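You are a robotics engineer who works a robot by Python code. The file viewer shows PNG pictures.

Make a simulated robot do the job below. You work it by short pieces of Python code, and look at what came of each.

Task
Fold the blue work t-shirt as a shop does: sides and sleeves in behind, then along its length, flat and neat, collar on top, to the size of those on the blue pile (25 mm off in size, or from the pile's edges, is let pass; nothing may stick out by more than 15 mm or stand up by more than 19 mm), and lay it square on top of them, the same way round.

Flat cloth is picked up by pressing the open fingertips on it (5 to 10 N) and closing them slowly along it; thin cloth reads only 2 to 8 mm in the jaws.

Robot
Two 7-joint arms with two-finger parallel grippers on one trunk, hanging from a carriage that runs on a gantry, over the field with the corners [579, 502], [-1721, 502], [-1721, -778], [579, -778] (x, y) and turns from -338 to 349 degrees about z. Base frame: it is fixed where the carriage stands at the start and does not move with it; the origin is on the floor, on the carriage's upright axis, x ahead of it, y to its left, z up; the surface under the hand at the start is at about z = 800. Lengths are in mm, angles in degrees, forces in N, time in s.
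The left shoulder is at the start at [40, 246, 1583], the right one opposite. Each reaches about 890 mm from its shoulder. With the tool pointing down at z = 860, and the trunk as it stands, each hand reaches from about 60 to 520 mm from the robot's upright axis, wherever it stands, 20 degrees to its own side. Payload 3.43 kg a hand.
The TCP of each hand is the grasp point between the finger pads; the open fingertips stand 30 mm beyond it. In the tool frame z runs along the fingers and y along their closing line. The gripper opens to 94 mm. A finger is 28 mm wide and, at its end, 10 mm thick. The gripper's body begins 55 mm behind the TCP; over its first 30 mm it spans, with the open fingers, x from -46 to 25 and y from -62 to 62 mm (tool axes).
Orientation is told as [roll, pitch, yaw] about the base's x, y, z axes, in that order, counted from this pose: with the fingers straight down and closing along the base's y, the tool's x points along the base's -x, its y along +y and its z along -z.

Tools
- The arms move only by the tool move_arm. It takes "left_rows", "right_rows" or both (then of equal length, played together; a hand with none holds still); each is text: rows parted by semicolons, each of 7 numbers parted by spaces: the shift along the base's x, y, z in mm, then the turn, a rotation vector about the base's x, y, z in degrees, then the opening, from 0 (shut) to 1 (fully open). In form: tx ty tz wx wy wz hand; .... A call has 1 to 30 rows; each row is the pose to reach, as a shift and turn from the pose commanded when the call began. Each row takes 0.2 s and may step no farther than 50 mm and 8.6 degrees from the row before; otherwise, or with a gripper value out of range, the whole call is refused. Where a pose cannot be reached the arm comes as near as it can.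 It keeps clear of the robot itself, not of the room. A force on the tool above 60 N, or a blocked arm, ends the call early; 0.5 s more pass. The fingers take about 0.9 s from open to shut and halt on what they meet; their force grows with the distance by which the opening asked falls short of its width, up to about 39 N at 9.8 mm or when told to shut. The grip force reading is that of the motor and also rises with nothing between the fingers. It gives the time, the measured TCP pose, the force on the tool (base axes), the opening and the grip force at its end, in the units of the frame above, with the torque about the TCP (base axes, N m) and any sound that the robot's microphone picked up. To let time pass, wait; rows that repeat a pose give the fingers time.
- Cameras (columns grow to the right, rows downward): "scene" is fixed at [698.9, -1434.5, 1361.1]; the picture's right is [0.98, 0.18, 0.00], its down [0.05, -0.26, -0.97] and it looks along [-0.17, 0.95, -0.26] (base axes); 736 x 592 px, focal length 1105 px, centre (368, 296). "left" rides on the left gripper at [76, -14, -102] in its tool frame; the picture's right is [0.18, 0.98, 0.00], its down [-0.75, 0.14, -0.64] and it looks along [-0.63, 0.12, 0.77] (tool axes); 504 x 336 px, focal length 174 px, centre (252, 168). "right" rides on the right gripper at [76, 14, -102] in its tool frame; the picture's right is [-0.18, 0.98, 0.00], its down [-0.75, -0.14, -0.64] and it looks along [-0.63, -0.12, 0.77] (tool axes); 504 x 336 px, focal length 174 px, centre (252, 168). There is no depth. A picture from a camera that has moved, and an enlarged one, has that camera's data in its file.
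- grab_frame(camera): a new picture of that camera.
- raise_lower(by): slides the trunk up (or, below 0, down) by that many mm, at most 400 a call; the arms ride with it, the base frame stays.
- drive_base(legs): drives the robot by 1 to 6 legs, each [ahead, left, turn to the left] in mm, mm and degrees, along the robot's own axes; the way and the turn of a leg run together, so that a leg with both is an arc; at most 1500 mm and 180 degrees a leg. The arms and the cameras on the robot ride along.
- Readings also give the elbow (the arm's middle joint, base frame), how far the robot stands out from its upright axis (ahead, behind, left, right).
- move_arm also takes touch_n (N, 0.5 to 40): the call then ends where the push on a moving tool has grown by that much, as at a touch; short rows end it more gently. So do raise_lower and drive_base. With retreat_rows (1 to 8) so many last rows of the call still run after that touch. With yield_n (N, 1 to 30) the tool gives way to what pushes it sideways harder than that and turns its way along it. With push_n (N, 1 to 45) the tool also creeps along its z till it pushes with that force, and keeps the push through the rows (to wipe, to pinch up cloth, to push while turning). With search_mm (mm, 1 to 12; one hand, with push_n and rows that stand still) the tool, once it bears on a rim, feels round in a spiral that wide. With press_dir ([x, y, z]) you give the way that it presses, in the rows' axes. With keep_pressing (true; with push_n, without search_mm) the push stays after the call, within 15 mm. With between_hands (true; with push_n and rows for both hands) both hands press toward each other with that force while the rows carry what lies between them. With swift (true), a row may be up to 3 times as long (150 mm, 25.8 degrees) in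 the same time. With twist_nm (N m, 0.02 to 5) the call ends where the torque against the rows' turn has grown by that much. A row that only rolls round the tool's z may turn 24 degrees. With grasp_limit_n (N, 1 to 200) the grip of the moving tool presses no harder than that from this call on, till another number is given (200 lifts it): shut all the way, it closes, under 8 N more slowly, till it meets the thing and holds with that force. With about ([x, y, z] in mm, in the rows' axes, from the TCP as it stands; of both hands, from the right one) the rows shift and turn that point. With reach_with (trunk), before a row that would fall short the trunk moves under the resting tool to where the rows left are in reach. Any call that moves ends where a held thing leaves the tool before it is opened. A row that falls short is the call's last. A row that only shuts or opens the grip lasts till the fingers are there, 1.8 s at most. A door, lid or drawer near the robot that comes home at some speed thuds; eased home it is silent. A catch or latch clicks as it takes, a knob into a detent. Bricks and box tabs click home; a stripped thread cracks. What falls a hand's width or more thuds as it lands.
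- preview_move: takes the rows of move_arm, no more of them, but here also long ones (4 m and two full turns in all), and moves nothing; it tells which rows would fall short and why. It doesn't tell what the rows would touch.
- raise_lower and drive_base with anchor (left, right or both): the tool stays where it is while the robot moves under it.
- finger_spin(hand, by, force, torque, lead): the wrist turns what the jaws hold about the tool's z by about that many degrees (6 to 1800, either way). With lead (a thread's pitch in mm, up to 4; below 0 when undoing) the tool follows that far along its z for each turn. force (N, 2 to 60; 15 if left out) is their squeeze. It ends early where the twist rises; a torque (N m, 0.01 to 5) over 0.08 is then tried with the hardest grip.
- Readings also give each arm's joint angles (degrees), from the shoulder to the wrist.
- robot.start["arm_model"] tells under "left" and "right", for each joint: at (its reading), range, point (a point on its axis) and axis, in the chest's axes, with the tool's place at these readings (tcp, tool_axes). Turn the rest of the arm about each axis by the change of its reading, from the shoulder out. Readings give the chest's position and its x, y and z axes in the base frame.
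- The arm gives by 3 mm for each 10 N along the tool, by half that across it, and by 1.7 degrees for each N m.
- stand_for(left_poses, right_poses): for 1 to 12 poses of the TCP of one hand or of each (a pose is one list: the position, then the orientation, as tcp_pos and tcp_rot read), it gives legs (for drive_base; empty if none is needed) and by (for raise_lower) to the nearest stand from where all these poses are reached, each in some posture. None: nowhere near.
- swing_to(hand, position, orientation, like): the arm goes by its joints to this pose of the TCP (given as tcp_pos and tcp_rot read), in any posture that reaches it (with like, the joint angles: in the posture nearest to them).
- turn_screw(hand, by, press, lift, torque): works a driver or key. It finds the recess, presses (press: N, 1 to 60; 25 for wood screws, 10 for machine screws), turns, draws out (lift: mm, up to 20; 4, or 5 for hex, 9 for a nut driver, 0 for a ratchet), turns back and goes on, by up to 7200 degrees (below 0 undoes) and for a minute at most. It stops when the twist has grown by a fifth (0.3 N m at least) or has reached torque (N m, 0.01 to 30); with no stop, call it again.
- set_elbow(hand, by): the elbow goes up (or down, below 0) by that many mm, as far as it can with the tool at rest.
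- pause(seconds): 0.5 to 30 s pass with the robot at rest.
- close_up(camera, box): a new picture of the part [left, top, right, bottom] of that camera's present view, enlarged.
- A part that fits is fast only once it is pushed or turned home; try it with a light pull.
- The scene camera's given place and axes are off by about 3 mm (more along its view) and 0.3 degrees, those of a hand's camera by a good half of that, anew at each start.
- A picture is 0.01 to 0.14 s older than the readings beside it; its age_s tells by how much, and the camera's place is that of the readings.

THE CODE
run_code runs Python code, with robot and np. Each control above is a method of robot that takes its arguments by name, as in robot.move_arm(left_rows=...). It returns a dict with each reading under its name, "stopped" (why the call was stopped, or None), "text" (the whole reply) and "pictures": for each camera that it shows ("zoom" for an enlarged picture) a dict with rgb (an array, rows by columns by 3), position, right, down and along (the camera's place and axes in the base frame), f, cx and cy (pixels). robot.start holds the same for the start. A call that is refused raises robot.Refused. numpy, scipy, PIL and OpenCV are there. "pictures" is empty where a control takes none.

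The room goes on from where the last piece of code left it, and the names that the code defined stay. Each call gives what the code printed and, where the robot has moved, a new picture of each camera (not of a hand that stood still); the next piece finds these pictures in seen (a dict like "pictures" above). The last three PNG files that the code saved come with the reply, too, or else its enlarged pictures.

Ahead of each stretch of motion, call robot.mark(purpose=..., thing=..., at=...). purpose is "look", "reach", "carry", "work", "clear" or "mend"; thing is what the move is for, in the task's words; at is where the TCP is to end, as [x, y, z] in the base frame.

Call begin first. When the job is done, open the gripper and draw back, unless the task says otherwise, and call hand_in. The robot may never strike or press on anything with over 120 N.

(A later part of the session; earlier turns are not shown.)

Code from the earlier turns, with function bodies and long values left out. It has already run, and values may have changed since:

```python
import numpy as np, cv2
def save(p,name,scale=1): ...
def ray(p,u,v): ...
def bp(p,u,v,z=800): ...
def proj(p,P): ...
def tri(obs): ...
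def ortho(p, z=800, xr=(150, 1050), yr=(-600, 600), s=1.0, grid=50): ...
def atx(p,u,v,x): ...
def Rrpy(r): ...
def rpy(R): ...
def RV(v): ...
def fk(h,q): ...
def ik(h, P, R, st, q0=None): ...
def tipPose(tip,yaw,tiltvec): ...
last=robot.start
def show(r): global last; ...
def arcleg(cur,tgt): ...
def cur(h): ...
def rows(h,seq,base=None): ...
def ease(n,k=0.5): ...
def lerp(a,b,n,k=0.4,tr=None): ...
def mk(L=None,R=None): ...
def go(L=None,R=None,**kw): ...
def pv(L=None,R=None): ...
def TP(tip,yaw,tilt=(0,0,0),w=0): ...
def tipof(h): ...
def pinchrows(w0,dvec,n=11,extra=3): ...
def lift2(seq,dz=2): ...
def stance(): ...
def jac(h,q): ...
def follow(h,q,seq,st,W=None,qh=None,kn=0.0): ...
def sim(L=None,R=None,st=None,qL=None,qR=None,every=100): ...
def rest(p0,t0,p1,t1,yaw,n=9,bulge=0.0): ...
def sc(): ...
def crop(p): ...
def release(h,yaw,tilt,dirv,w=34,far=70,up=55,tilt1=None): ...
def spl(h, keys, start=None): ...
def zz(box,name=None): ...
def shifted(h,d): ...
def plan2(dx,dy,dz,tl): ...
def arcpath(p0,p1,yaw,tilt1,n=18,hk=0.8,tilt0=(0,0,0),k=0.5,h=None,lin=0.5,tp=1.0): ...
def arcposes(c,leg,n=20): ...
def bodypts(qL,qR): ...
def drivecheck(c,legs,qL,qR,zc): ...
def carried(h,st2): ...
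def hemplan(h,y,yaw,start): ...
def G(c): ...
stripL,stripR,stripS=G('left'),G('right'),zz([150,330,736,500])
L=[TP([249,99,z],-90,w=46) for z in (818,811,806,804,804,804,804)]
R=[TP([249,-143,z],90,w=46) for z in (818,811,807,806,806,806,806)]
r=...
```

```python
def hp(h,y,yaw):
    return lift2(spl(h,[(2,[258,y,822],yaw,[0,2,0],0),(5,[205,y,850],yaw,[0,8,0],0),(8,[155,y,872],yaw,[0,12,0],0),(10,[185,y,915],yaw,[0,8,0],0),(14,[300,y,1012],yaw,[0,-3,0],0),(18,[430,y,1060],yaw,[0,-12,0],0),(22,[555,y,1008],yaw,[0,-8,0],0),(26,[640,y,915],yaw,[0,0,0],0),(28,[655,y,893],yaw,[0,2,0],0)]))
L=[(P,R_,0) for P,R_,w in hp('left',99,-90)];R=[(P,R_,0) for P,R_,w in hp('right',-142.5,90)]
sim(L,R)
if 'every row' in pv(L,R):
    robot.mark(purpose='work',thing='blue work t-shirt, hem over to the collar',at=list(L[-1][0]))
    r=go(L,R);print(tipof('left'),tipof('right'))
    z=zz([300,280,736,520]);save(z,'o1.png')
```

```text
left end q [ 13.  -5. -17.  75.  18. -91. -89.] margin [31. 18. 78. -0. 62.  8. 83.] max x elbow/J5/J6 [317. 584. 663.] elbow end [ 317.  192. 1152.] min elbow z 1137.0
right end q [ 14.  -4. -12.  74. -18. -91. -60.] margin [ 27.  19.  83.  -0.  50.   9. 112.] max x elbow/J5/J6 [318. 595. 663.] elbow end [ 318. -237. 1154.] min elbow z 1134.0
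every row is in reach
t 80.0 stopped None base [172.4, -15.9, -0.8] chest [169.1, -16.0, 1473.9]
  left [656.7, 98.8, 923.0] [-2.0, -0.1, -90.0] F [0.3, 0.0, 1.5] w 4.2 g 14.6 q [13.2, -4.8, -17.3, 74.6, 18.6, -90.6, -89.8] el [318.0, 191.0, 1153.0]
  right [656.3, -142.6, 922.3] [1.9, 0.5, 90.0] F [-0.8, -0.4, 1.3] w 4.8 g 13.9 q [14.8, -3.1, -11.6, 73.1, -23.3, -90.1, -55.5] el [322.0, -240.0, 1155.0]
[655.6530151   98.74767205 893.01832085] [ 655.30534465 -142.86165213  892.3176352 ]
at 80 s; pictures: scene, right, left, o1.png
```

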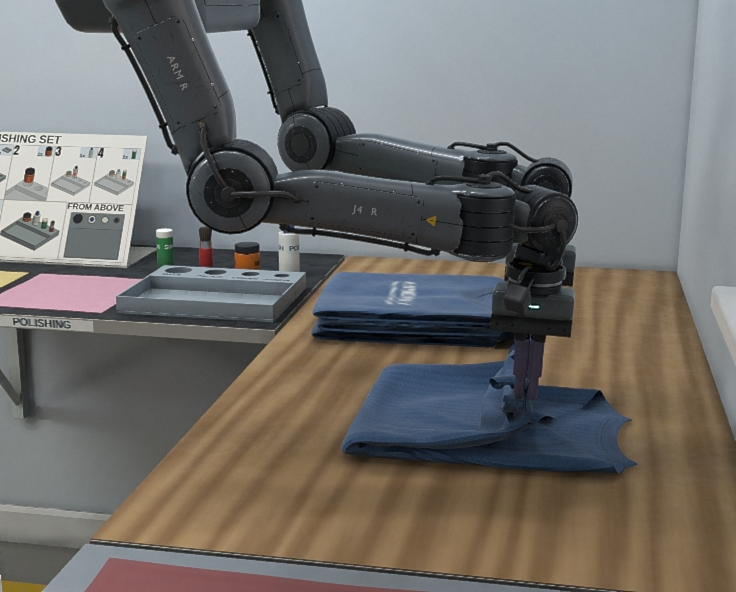

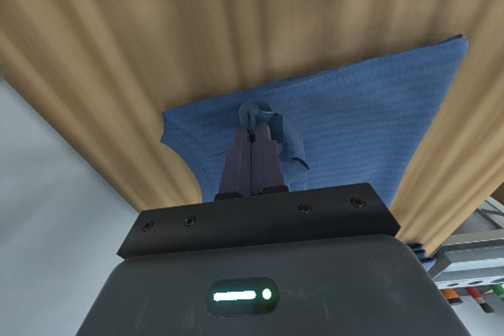

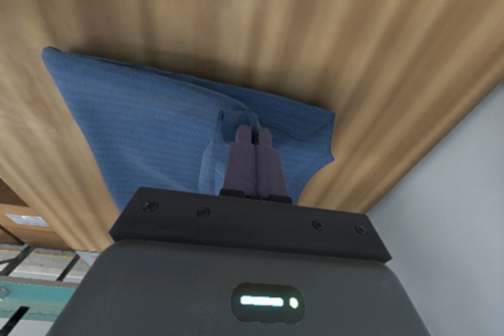

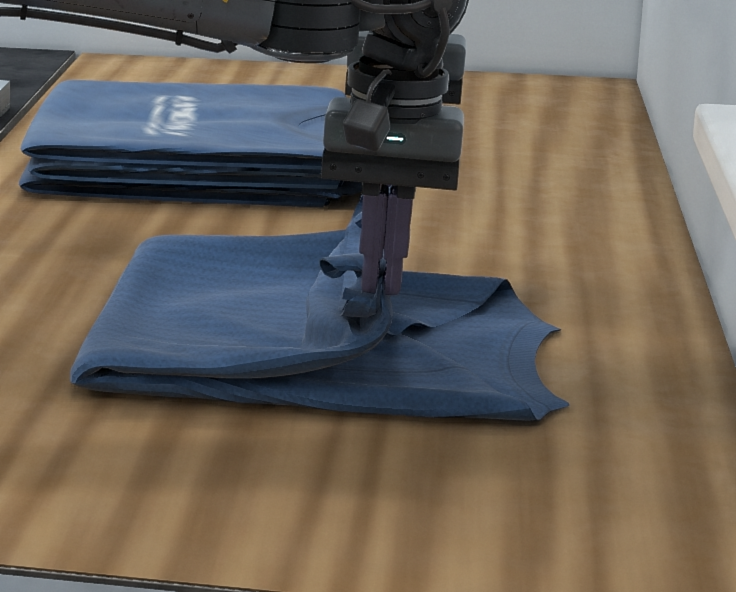

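```python
Lc,Rc,Sc=seen['left'],seen['right'],seen['scene']
print('collar tips',bp(z,568,404,803).round(),bp(z,560,330,803).round(), tri([(z,560,330),(Lc,334,160)]), tri([(z,568,404),(Rc,161,141)]))
print('shoulder R',tri([(z,540,419),(Rc,162,112)]),'shoulder L',tri([(z,507,280),(Lc,335,113)]))
print('nose R',tri([(z,72,380),(Rc,466,38)]),'nose L',tri([(z,140,246),(Lc,44,50)]))
save(np.hstack([ortho(Lc,812,xr=(380,850),yr=(-100,180),s=2),ortho(Rc,812,xr=(380,850),yr=(-220,60),s=2)]),'o2.png')
a=zz([325,350,475,480]);b=zz([460,330,650,490])
save(np.hstack([a['rgb'],b['rgb']]),'o3.png')
```

```text
collar tips [ 798. -123.  803.] [799.  27. 803.] (array([798.22079207,  34.25286413, 799.80669   ]), [array([-1.1,  0.6]), array([0.7, 0.2])]) (array([ 796.86999231, -110.97287824,  796.29152201]), [array([-2.4,  1.6]), array([-1.2,  0.9])])
shoulder R (array([ 773.37390416, -151.78625619,  799.69172996]), [array([-4.6,  2.5]), array([-2.5,  1.5])]) shoulder L (array([756.17216214, 110.16971367, 813.20202503]), [array([-1.5,  0.6]), array([1.1, 0.3])])
nose R (array([ 432.87038983, -168.95965966,  814.96441816]), [array([-1.8, -2.3]), array([-2.9, -0.2])]) nose L (array([436.80803488, 116.26484929, 823.07691228]), [array([-0.3, -0.3]), array([0.7, 0.1])])
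at 80 s; pictures: o2.png, o3.png
```

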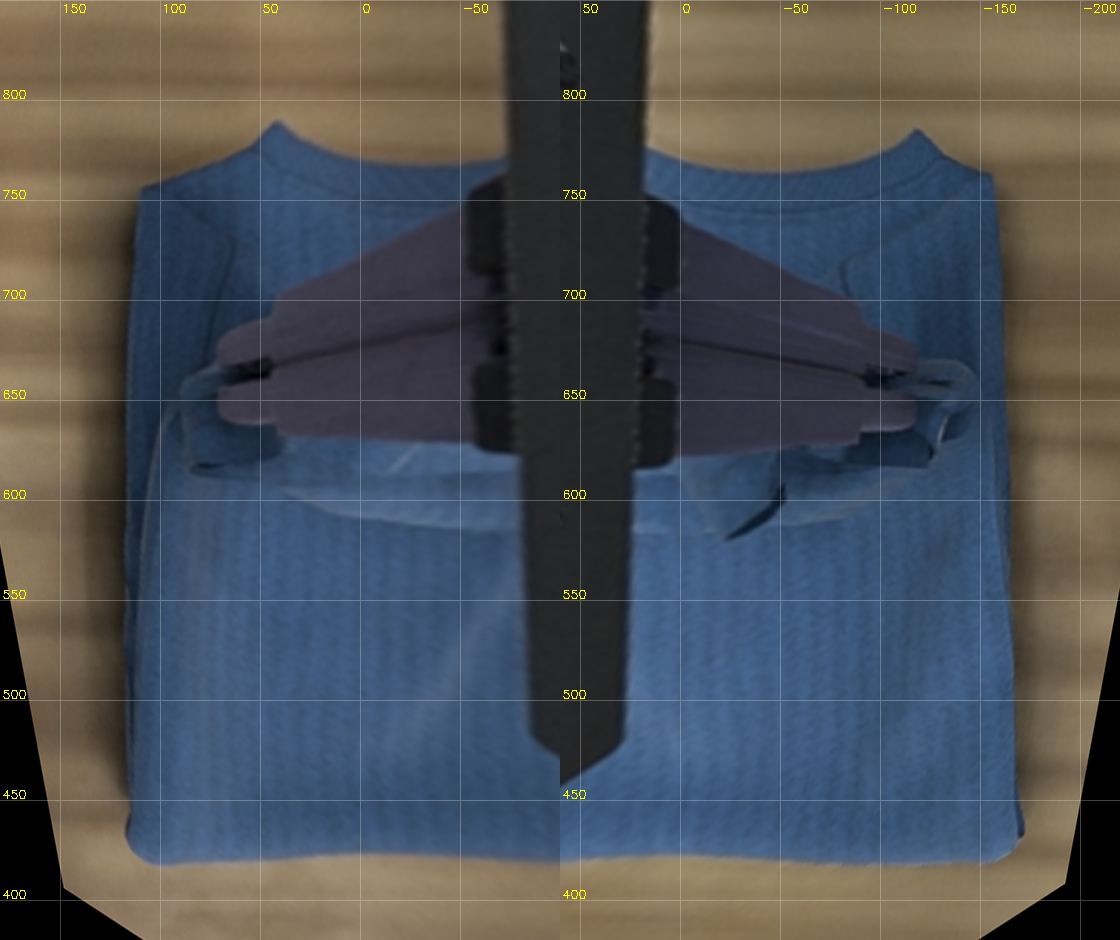

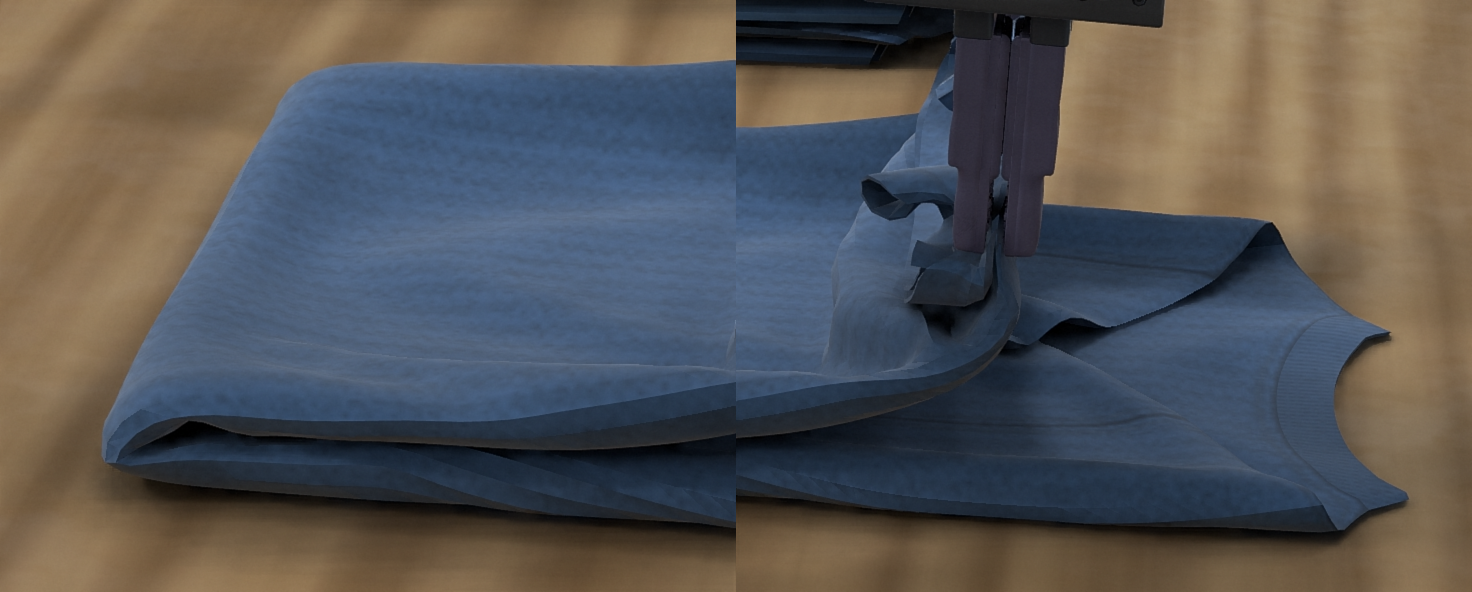

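```python
def hp(h,y,yaw): return spl(h,[(3,[686,y,864],yaw,[0,5,0],0),(7,[706,y,838],yaw,[0,8,0],0)])
L=[(P,R_,0) for P,R_,w in hp('left',98)] if False else [(P,R_,0) for P,R_,w in hp('left',98,-90)];R=[(P,R_,0) for P,R_,w in hp('right',-143,90)]
sim(L,R)
if 'every row' in pv(L,R):
    robot.mark(purpose='work',thing='blue work t-shirt, hem over to the collar',at=list(L[-1][0]))
    r=go(L,R);print(tipof('left'),tipof('right'))
    a=zz([325,350,475,480]);b=zz([480,340,650,490])
    save(np.hstack([a['rgb'],b['rgb']]),'o3.png')
    gl,gr=G('left'),G('right')
    save(np.hstack([ortho(gl,820,xr=(380,850),yr=(-100,180),s=2),ortho(gr,820,xr=(380,850),yr=(-220,60),s=2)]),'o2.png')
```

```text
left end q [ 32. -10.  -7.  36.  12. -77. -89.] margin [ 82.  13. 131.  34.  66.  26.  82.] max x elbow/J5/J6 [416. 663. 737.] elbow end [ 416.  164. 1210.] min elbow z 1160.0
right end q [ 36.  -6. -12.  33. -17. -76. -61.] margin [ 84.  17. 135.  31.  61.  27. 111.] max x elbow/J5/J6 [427. 673. 737.] elbow end [ 427. -227. 1218.] min elbow z 1162.0
every row is in reach
t 82.2 stopped None base [172.4, -15.9, -0.8] chest [168.9, -16.0, 1473.9]
  left [709.4, 98.6, 867.4] [-7.7, -0.1, -90.0] F [-1.2, 0.6, 1.7] w 4.2 g 13.8 q [31.8, -9.8, -7.6, 37.4, 11.6, -77.6, -88.5] el [414.0, 165.0, 1207.0]
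  right [709.9, -143.6, 867.8] [7.8, -0.4, 90.0] F [-0.5, -0.1, 1.1] w 4.8 g 13.9 q [35.1, -5.4, -11.9, 33.4, -18.0, -75.6, -61.1] el [425.1, -228.0, 1216.0]
[705.38041444  98.54811227 837.67054929] [ 705.82853283 -143.39249994  838.0782891 ]
at 83 s; pictures: scene, right, left, o3.png, o2.png
```

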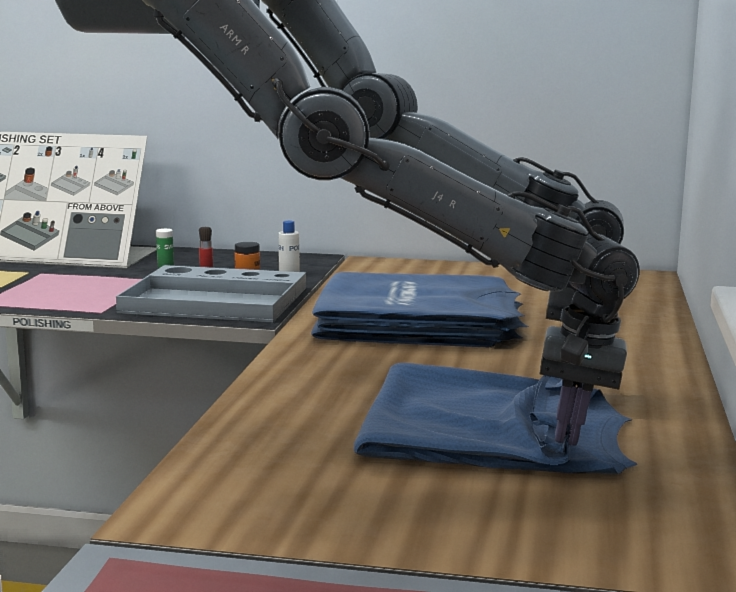

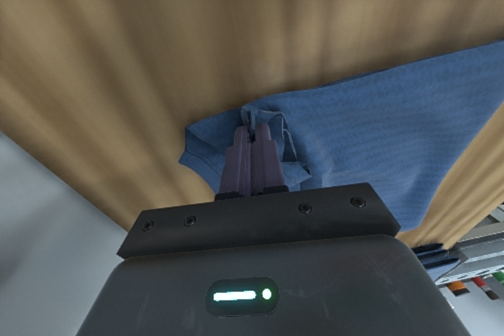

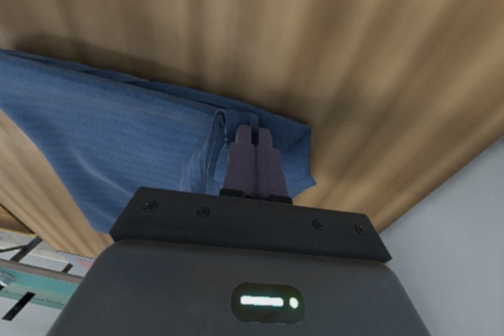

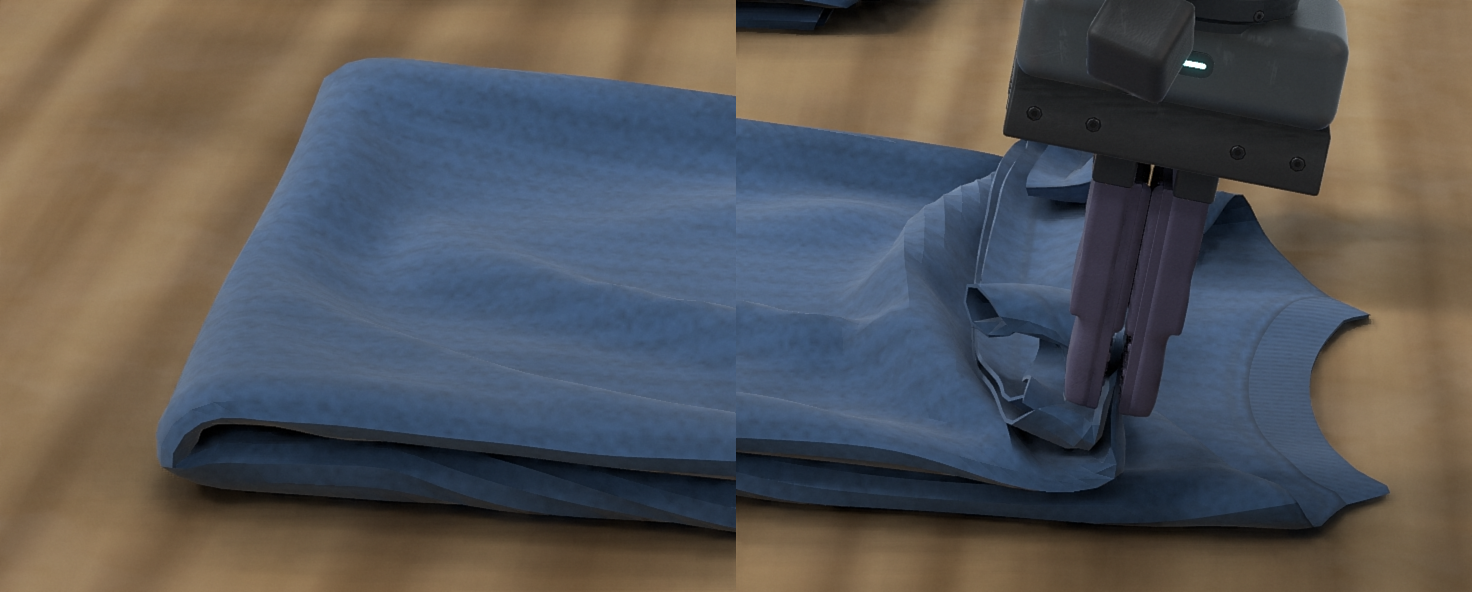

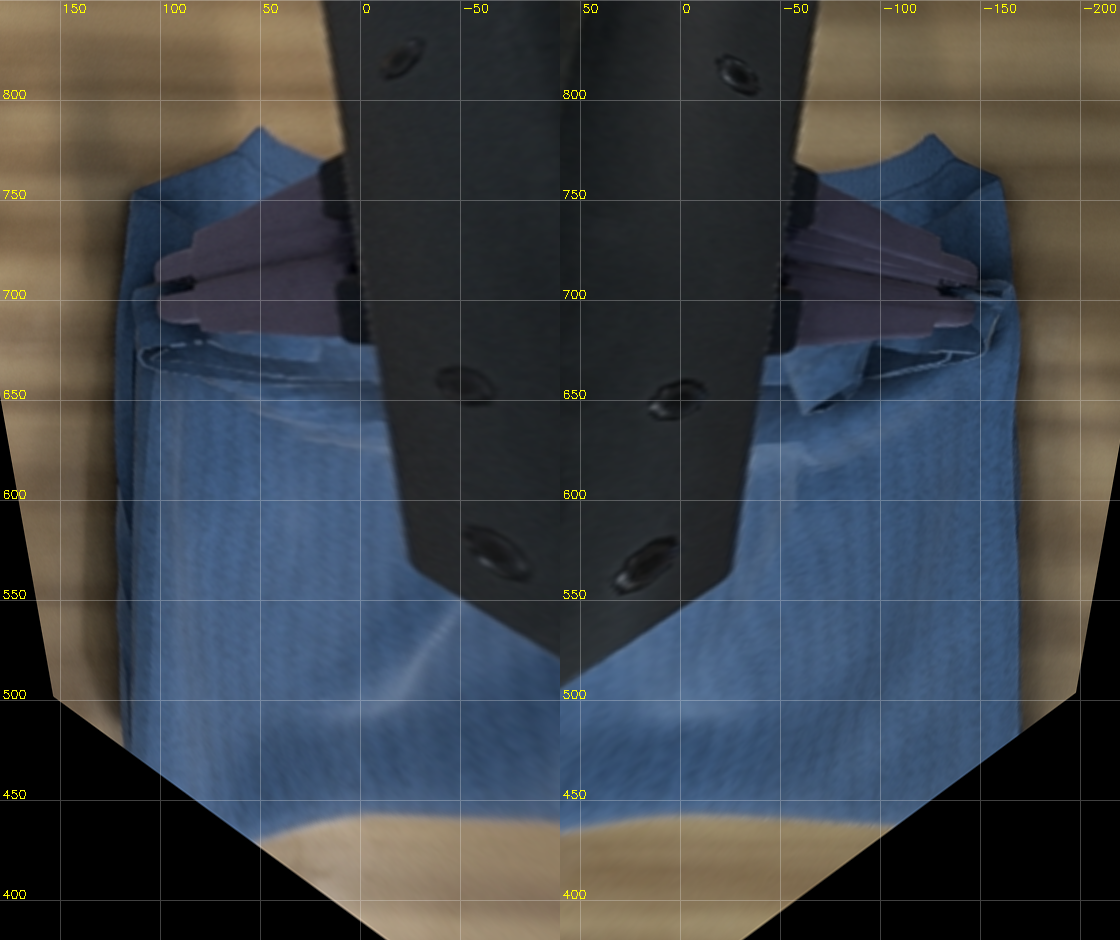

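```python
L=spl('left',[(2,[707,98,841],-90,[0,6,0],24),(5,[702,92,866],-90,[0,0,0],56),(9,[665,62,868],-90,[0,-10,0],70)])
R=spl('right',[(2,[707,-143,841],90,[0,6,0],24),(5,[702,-137,866],90,[0,0,0],56),(9,[665,-107,868],90,[0,-10,0],70)])
sim(L,R)
if 'every row' in pv(L,R):
    robot.mark(purpose='work',thing='blue work t-shirt, hem',at=list(L[-1][0]))
    r=go(L,R)
    b=zz([480,350,650,490]);save(b,'o1.png')
    gl,gr=G('left'),G('right')
    save(np.hstack([ortho(gl,828,xr=(550,850),yr=(-100,180),s=2.4),ortho(gr,828,xr=(550,850),yr=(-220,60),s=2.4)]),'o2.png')
```

```text
left end q [  9.  -6. -23.  74.  21. -75. -87.] margin [ 75.  13. 124.  37.  63.  34.  83.] max x elbow/J5/J6 [410. 659. 733.] elbow end [ 296.  184. 1147.] min elbow z 1147.0
right end q [ 13.   2. -27.  74. -15. -75. -50.] margin [ 79.  18. 120.  33.  64.  35. 111.] max x elbow/J5/J6 [420. 670. 733.] elbow end [ 309. -265. 1150.] min elbow z 1150.0
every row is in reach
t 85.2 stopped None base [172.4, -15.9, -0.8] chest [169.3, -15.9, 1473.5]
  left [660.8, 61.7, 898.3] [9.9, 0.2, -89.8] F [0.4, 1.2, 1.2] w 68.4 g 0.0 q [9.7, -6.4, -23.0, 73.7, 24.7, -74.9, -89.8] el [297.0, 179.0, 1148.0]
  right [660.0, -106.3, 897.5] [-9.8, 0.1, 89.7] F [-0.2, -1.2, -0.4] w 68.4 g 0.1 q [13.3, 2.4, -26.6, 74.0, -15.1, -75.6, -49.5] el [310.0, -265.0, 1150.0]
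at 85 s; pictures: scene, right, left, o1.png, o2.png
```

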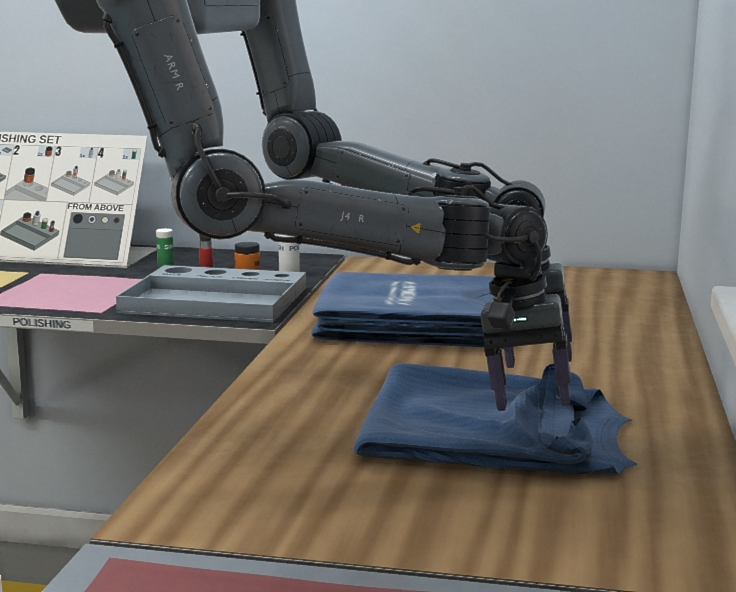

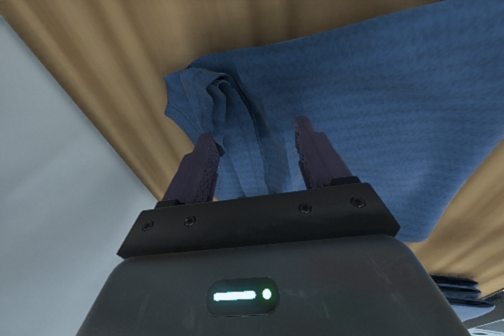

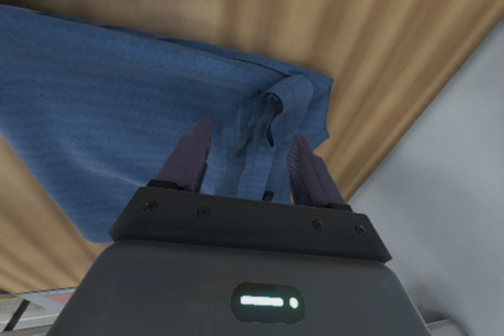

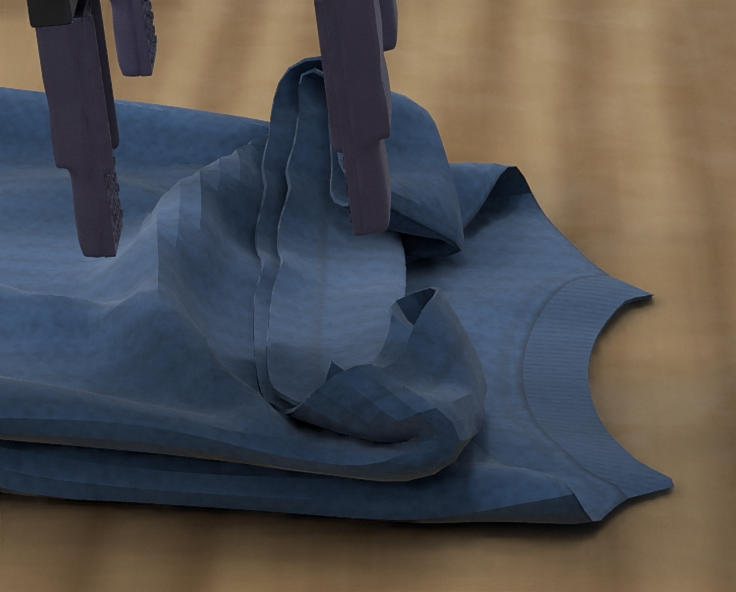

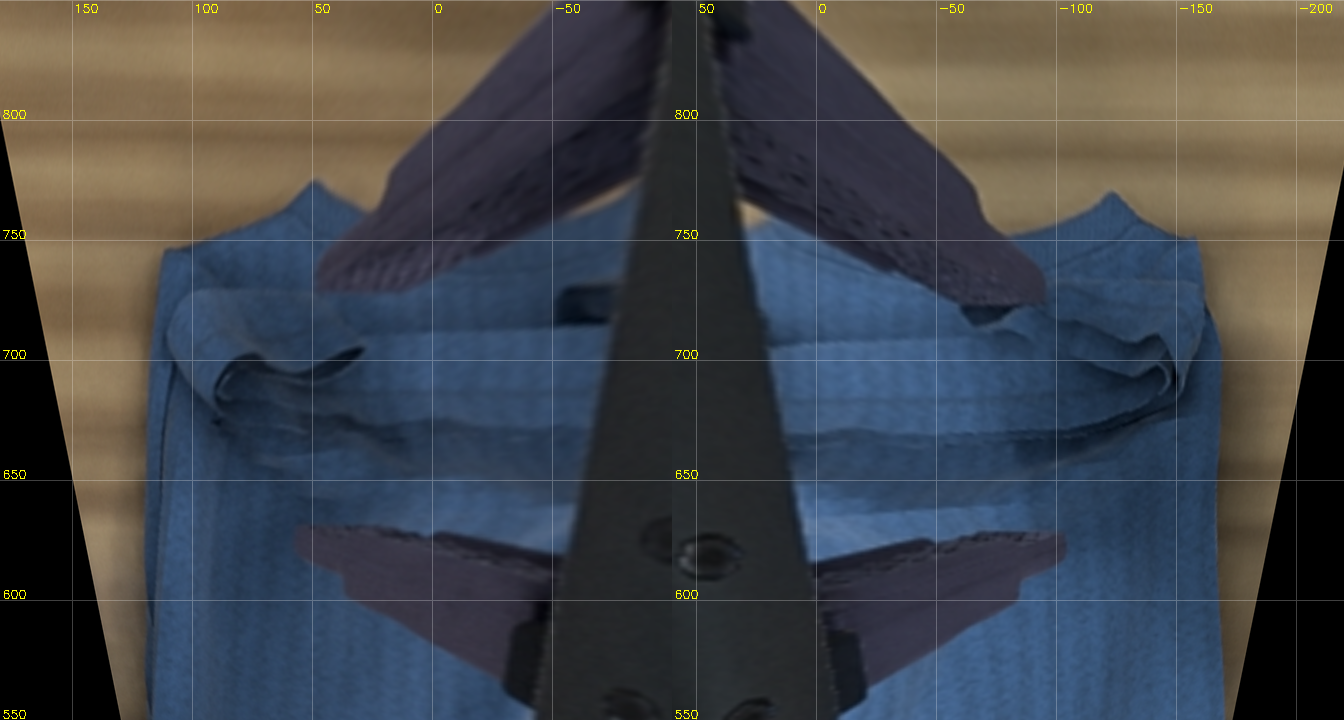

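```python
def sw(h,y,yaw): return spl(h,[(4,[636,y,846],yaw,[0,-10,0],0),(6,[638,y,829],yaw,[0,-10,0],0),(10,[690,y,824],yaw,[0,-15,0],0),(15,[750,y,822],yaw,[0,-23,0],0),(19,[797,y,821],yaw,[0,-30,0],0),(23,[790,y,875],yaw,[0,-28,0],0),(27,[700,y,920],yaw,[0,-12,0],30)])
L=sw('left',70,-90);R=sw('right',-114,90)
sim(L,R)
if 'every row' in pv(L,R):
    robot.mark(purpose='work',thing='blue work t-shirt, hem',at=[782,70,847])
    r=go(L,R)
    b=zz([340,340,660,490]);save(b,'o1.png')
    gl,gr=G('left'),G('right')
    save(np.hstack([ortho(gl,820,xr=(400,850),yr=(-150,180),s=2),ortho(gr,820,xr=(400,850),yr=(-220,110),s=2)]),'o2.png')
```

```text
left end q [ 13.  -5. -23.  78.  26. -80. -91.] margin [ 71.  13. 124.  36.  58.  35.  81.] max x elbow/J5/J6 [386. 616. 691.] elbow end [ 318.  186. 1153.] min elbow z 1141.0
right end q [ 16.   1. -23.  78. -18. -81. -51.] margin [ 75.  22. 108.  35.  66.  34. 121.] max x elbow/J5/J6 [401. 627. 691.] elbow end [ 326. -260. 1155.] min elbow z 1144.0
every row is in reach
t 91.3 stopped None base [172.4, -15.9, -0.8] chest [168.9, -16.0, 1473.6]
  left [692.7, 70.2, 948.7] [11.9, 0.0, -90.3] F [-1.0, 0.2, 2.1] w 30.4 g 0.0 q [13.2, -4.9, -23.1, 78.1, 25.0, -80.3, -90.9] el [317.0, 187.0, 1153.0]
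  right [693.6, -115.1, 949.1] [-12.1, 0.1, 90.2] F [-0.5, -0.2, 1.3] w 30.2 g 0.1 q [15.9, 1.4, -22.6, 78.0, -17.5, -80.5, -51.3] el [326.0, -261.0, 1155.0]
at 91 s; pictures: scene, right, left, o1.png, o2.png
```

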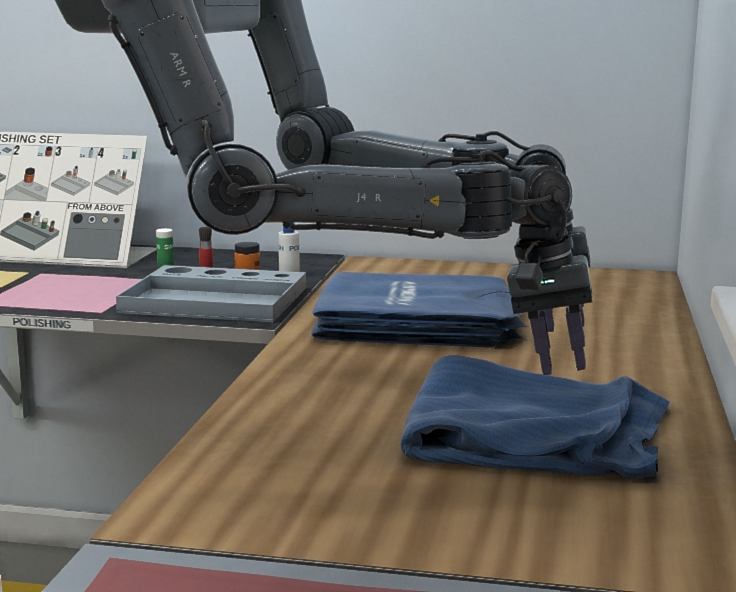

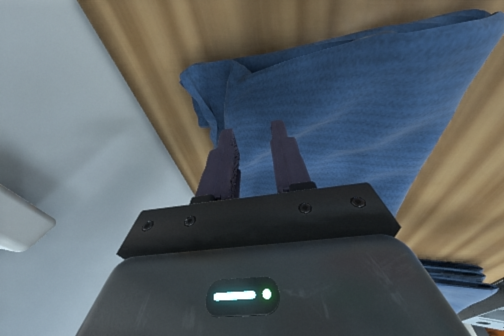

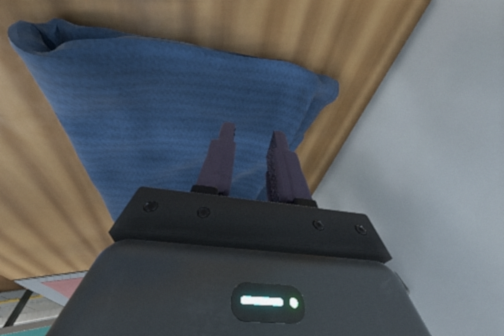

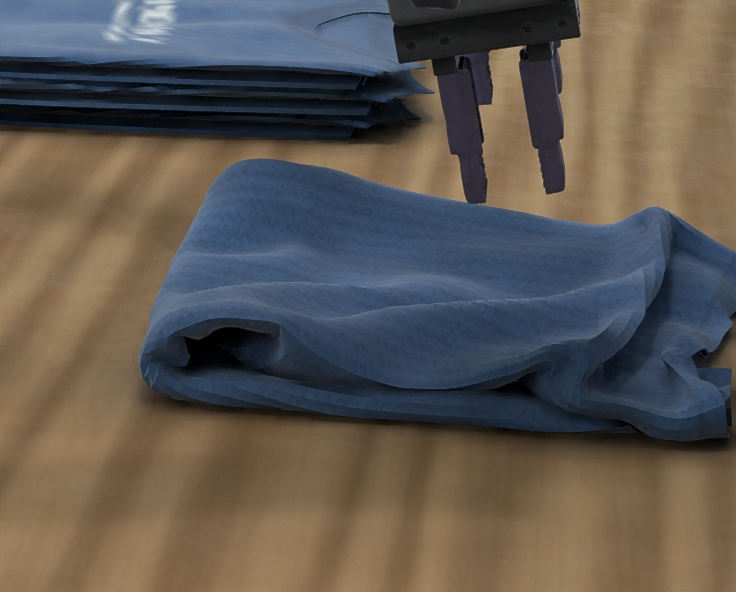

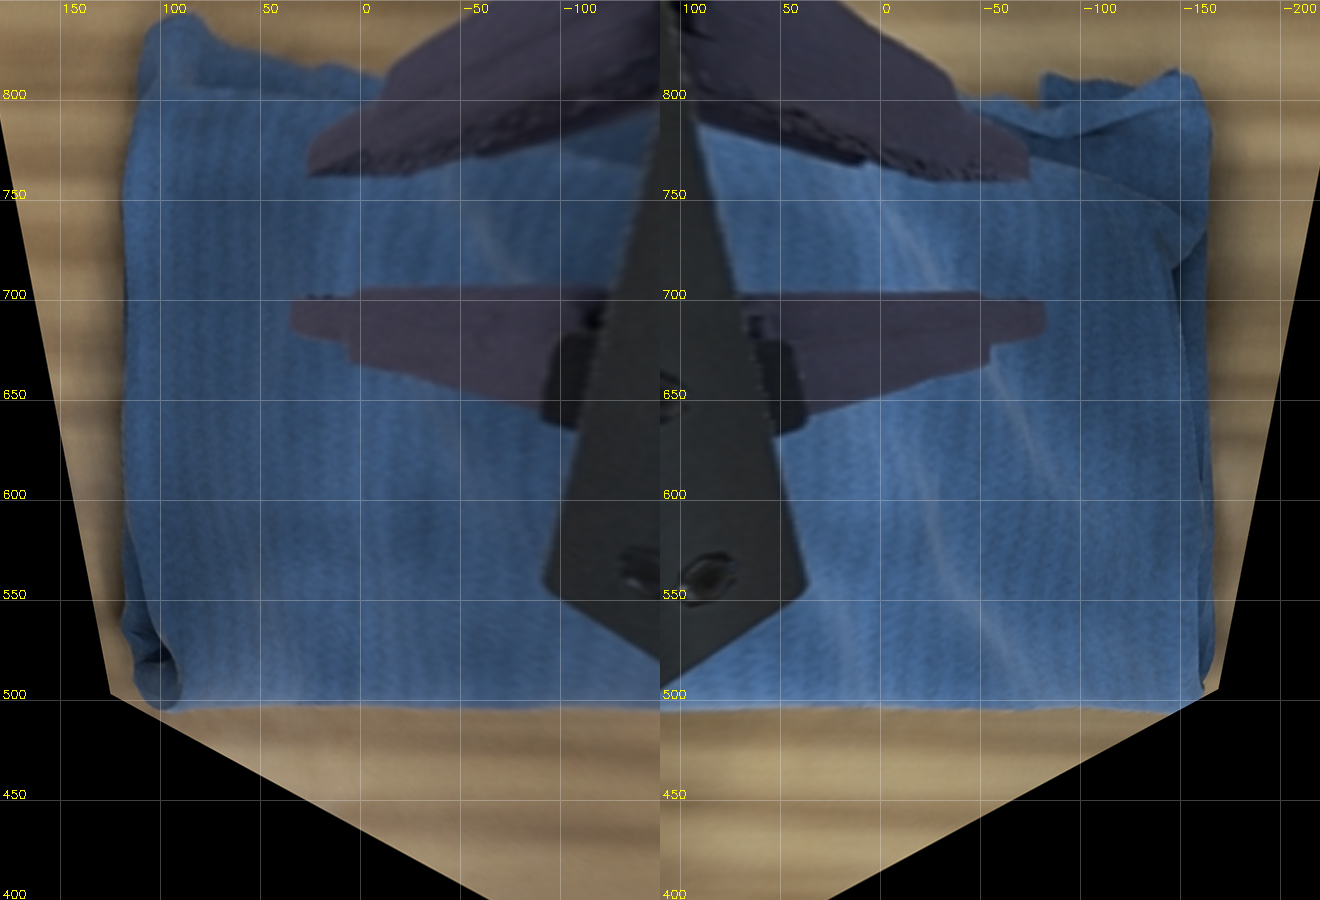

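```python
a=zz([390,350,540,480]);b=zz([540,360,690,490])
save(np.hstack([a['rgb'],b['rgb']]),'o1.png')
c=robot.close_up(camera='left',box=[230,50,380,200])['pictures']['zoom'];d=robot.close_up(camera='right',box=[160,30,310,180])['pictures']['zoom']
e=robot.close_up(camera='left',box=[0,0,150,100])['pictures']['zoom'];f=robot.close_up(camera='right',box=[354,0,504,100])['pictures']['zoom']
save(np.vstack([np.hstack([c['rgb'],d['rgb']]),np.hstack([e['rgb'],f['rgb']])]),'o2.png',1.4)
print(last['text'])
```

```text
clock: 91.3
left_tcp_pos: [692.7, 70.2, 948.7]
left_tcp_rot: [11.9, 0.0, -90.3]
left_ft_force: [-1.0, 0.2, 2.1]
left_moment: [-0.1, -0.07, -0.4]
left_width: 30.4
left_finger_force: 0.0
left_joint angles: [13.2, -4.9, -23.1, 78.1, 25.0, -80.3, -90.9]
left_elbow: [317.0, 187.0, 1153.0]
right_tcp_pos: [693.6, -115.1, 949.1]
right_tcp_rot: [-12.1, 0.1, 90.2]
right_ft_force: [-0.5, -0.2, 1.3]
right_moment: [-0.16, -0.16, -0.16]
right_width: 30.2
right_finger_force: 0.1
right_joint angles: [15.9, 1.4, -22.6, 78.0, -17.5, -80.5, -51.3]
right_elbow: [326.0, -261.0, 1155.0]
left joints allow a turn about the tool's z of: [250.0, -30.0]
right joints allow a turn about the tool's z of: [110.0, -250.0]
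trunk travel left (down, up): [-627.0, 154.0]
robot x, y, heading: [172.4, -15.9, -0.8]
stands out: [560.0, 90.0, 310.0, 310.0]
chest position: [168.9, -16.0, 1473.6]
chest axes: [[0.9999, -0.0149, -0.0002], [0.0149, 0.9999, 0.0], [0.0002, 0.0, 1.0]]
stops so far: 1
at 91 s; pictures: o1.png, o2.png
```

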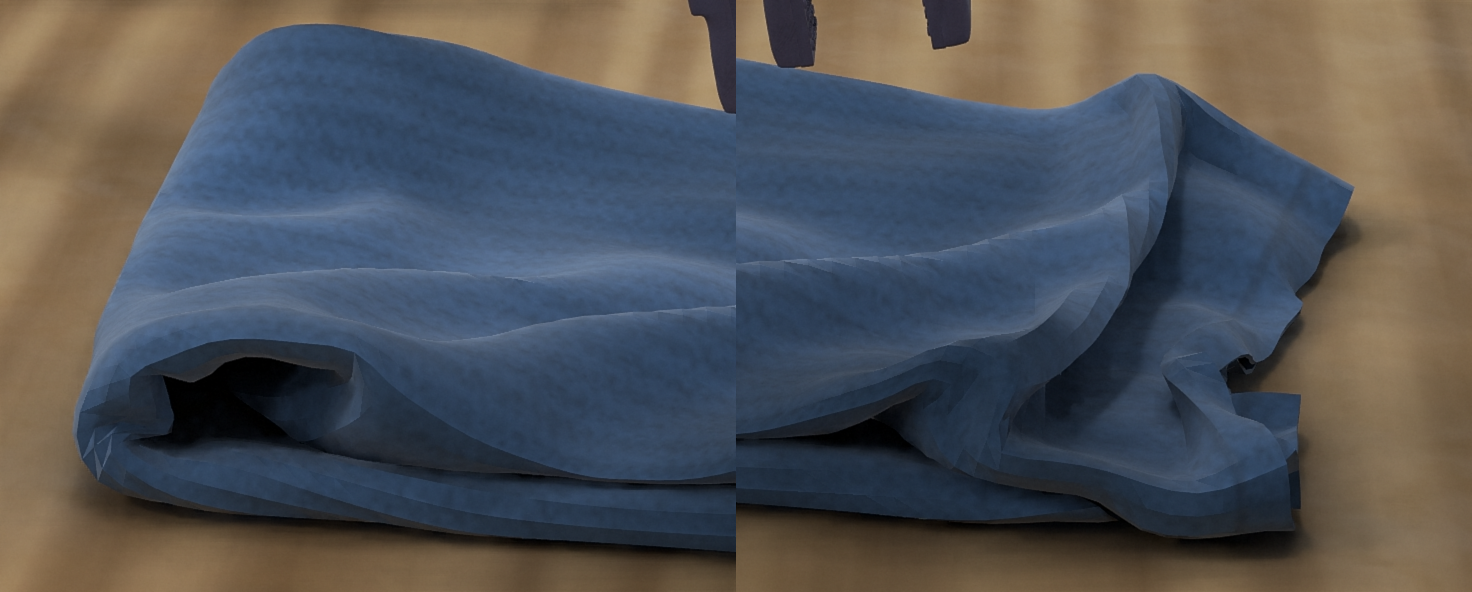

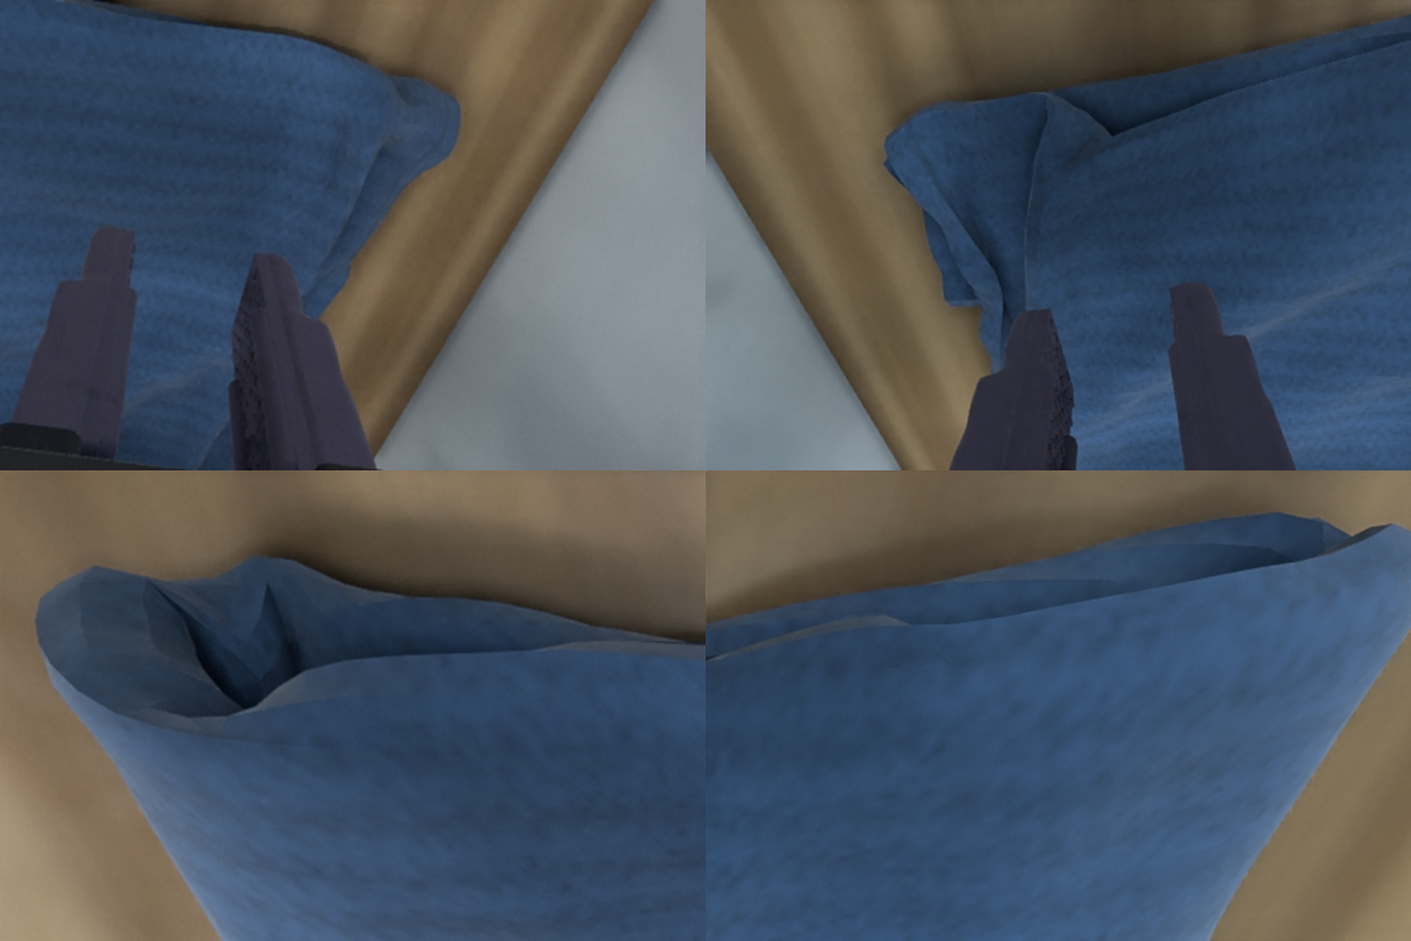

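```python
def sideview(p,y,xr=(450,880),zr=(780,880),s=3.3):
    xs=np.arange(xr[0],xr[1],1/s);zs=np.arange(zr[1],zr[0],-1/s)
    Z,X=np.meshgrid(zs,xs,indexing='ij');P=np.stack([X,np.full_like(X,y),Z],-1)
    uv=proj(p,P).astype(np.float32);im=cv2.remap(np.ascontiguousarray(p['rgb']).astype(np.uint8),uv[...,0]-.5,uv[...,1]-.5,cv2.INTER_CUBIC)
    im=np.clip(255*(im/255.)**0.75,0,255).astype(np.uint8);ov=im.copy()
    for x in range(int(np.ceil(xr[0]/20)*20),xr[1],20):
        c=int((x-xr[0])*s);cv2.line(ov,(c,0),(c,im.shape[0]),(255,255,255),1);cv2.putText(im,str(x),(c+2,12),0,.4,(255,255,0),1);cv2.putText(ov,str(x),(c+2,12),0,.4,(255,255,0),1)
    for z in range(int(np.ceil(zr[0]/20)*20),zr[1],20):
        r=int((zr[1]-z)*s);cv2.line(ov,(0,r),(im.shape[1],r),(255,255,255),1);cv2.putText(im,str(z),(2,r-2),0,.4,(255,255,0),1);cv2.putText(ov,str(z),(2,r-2),0,.4,(255,255,0),1)
    return cv2.addWeighted(ov,.25,im,.75,0)
z=zz([385,330,695,500])
save(np.vstack([sideview(z,-162),sideview(z,100)]),'o1.png')
print(tri([(a,100,470),(f,(1310-706)/1.4,(535-470)/1.4)]),tri([(a,352,365),(f,(1290-706)/1.4,(565-470)/1.4)]))
```

```text
(array([ 512.62385183, -161.86474612,  812.72778269]), [array([-4.7, -3.5]), array([-9.4,  0.3])]) (array([ 566.75682611, -169.31206317,  862.8446336 ]), [array([-60.2, -46.3]), array([-136.5,   -1.3])])
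at 91 s; pictures: o1.png
```

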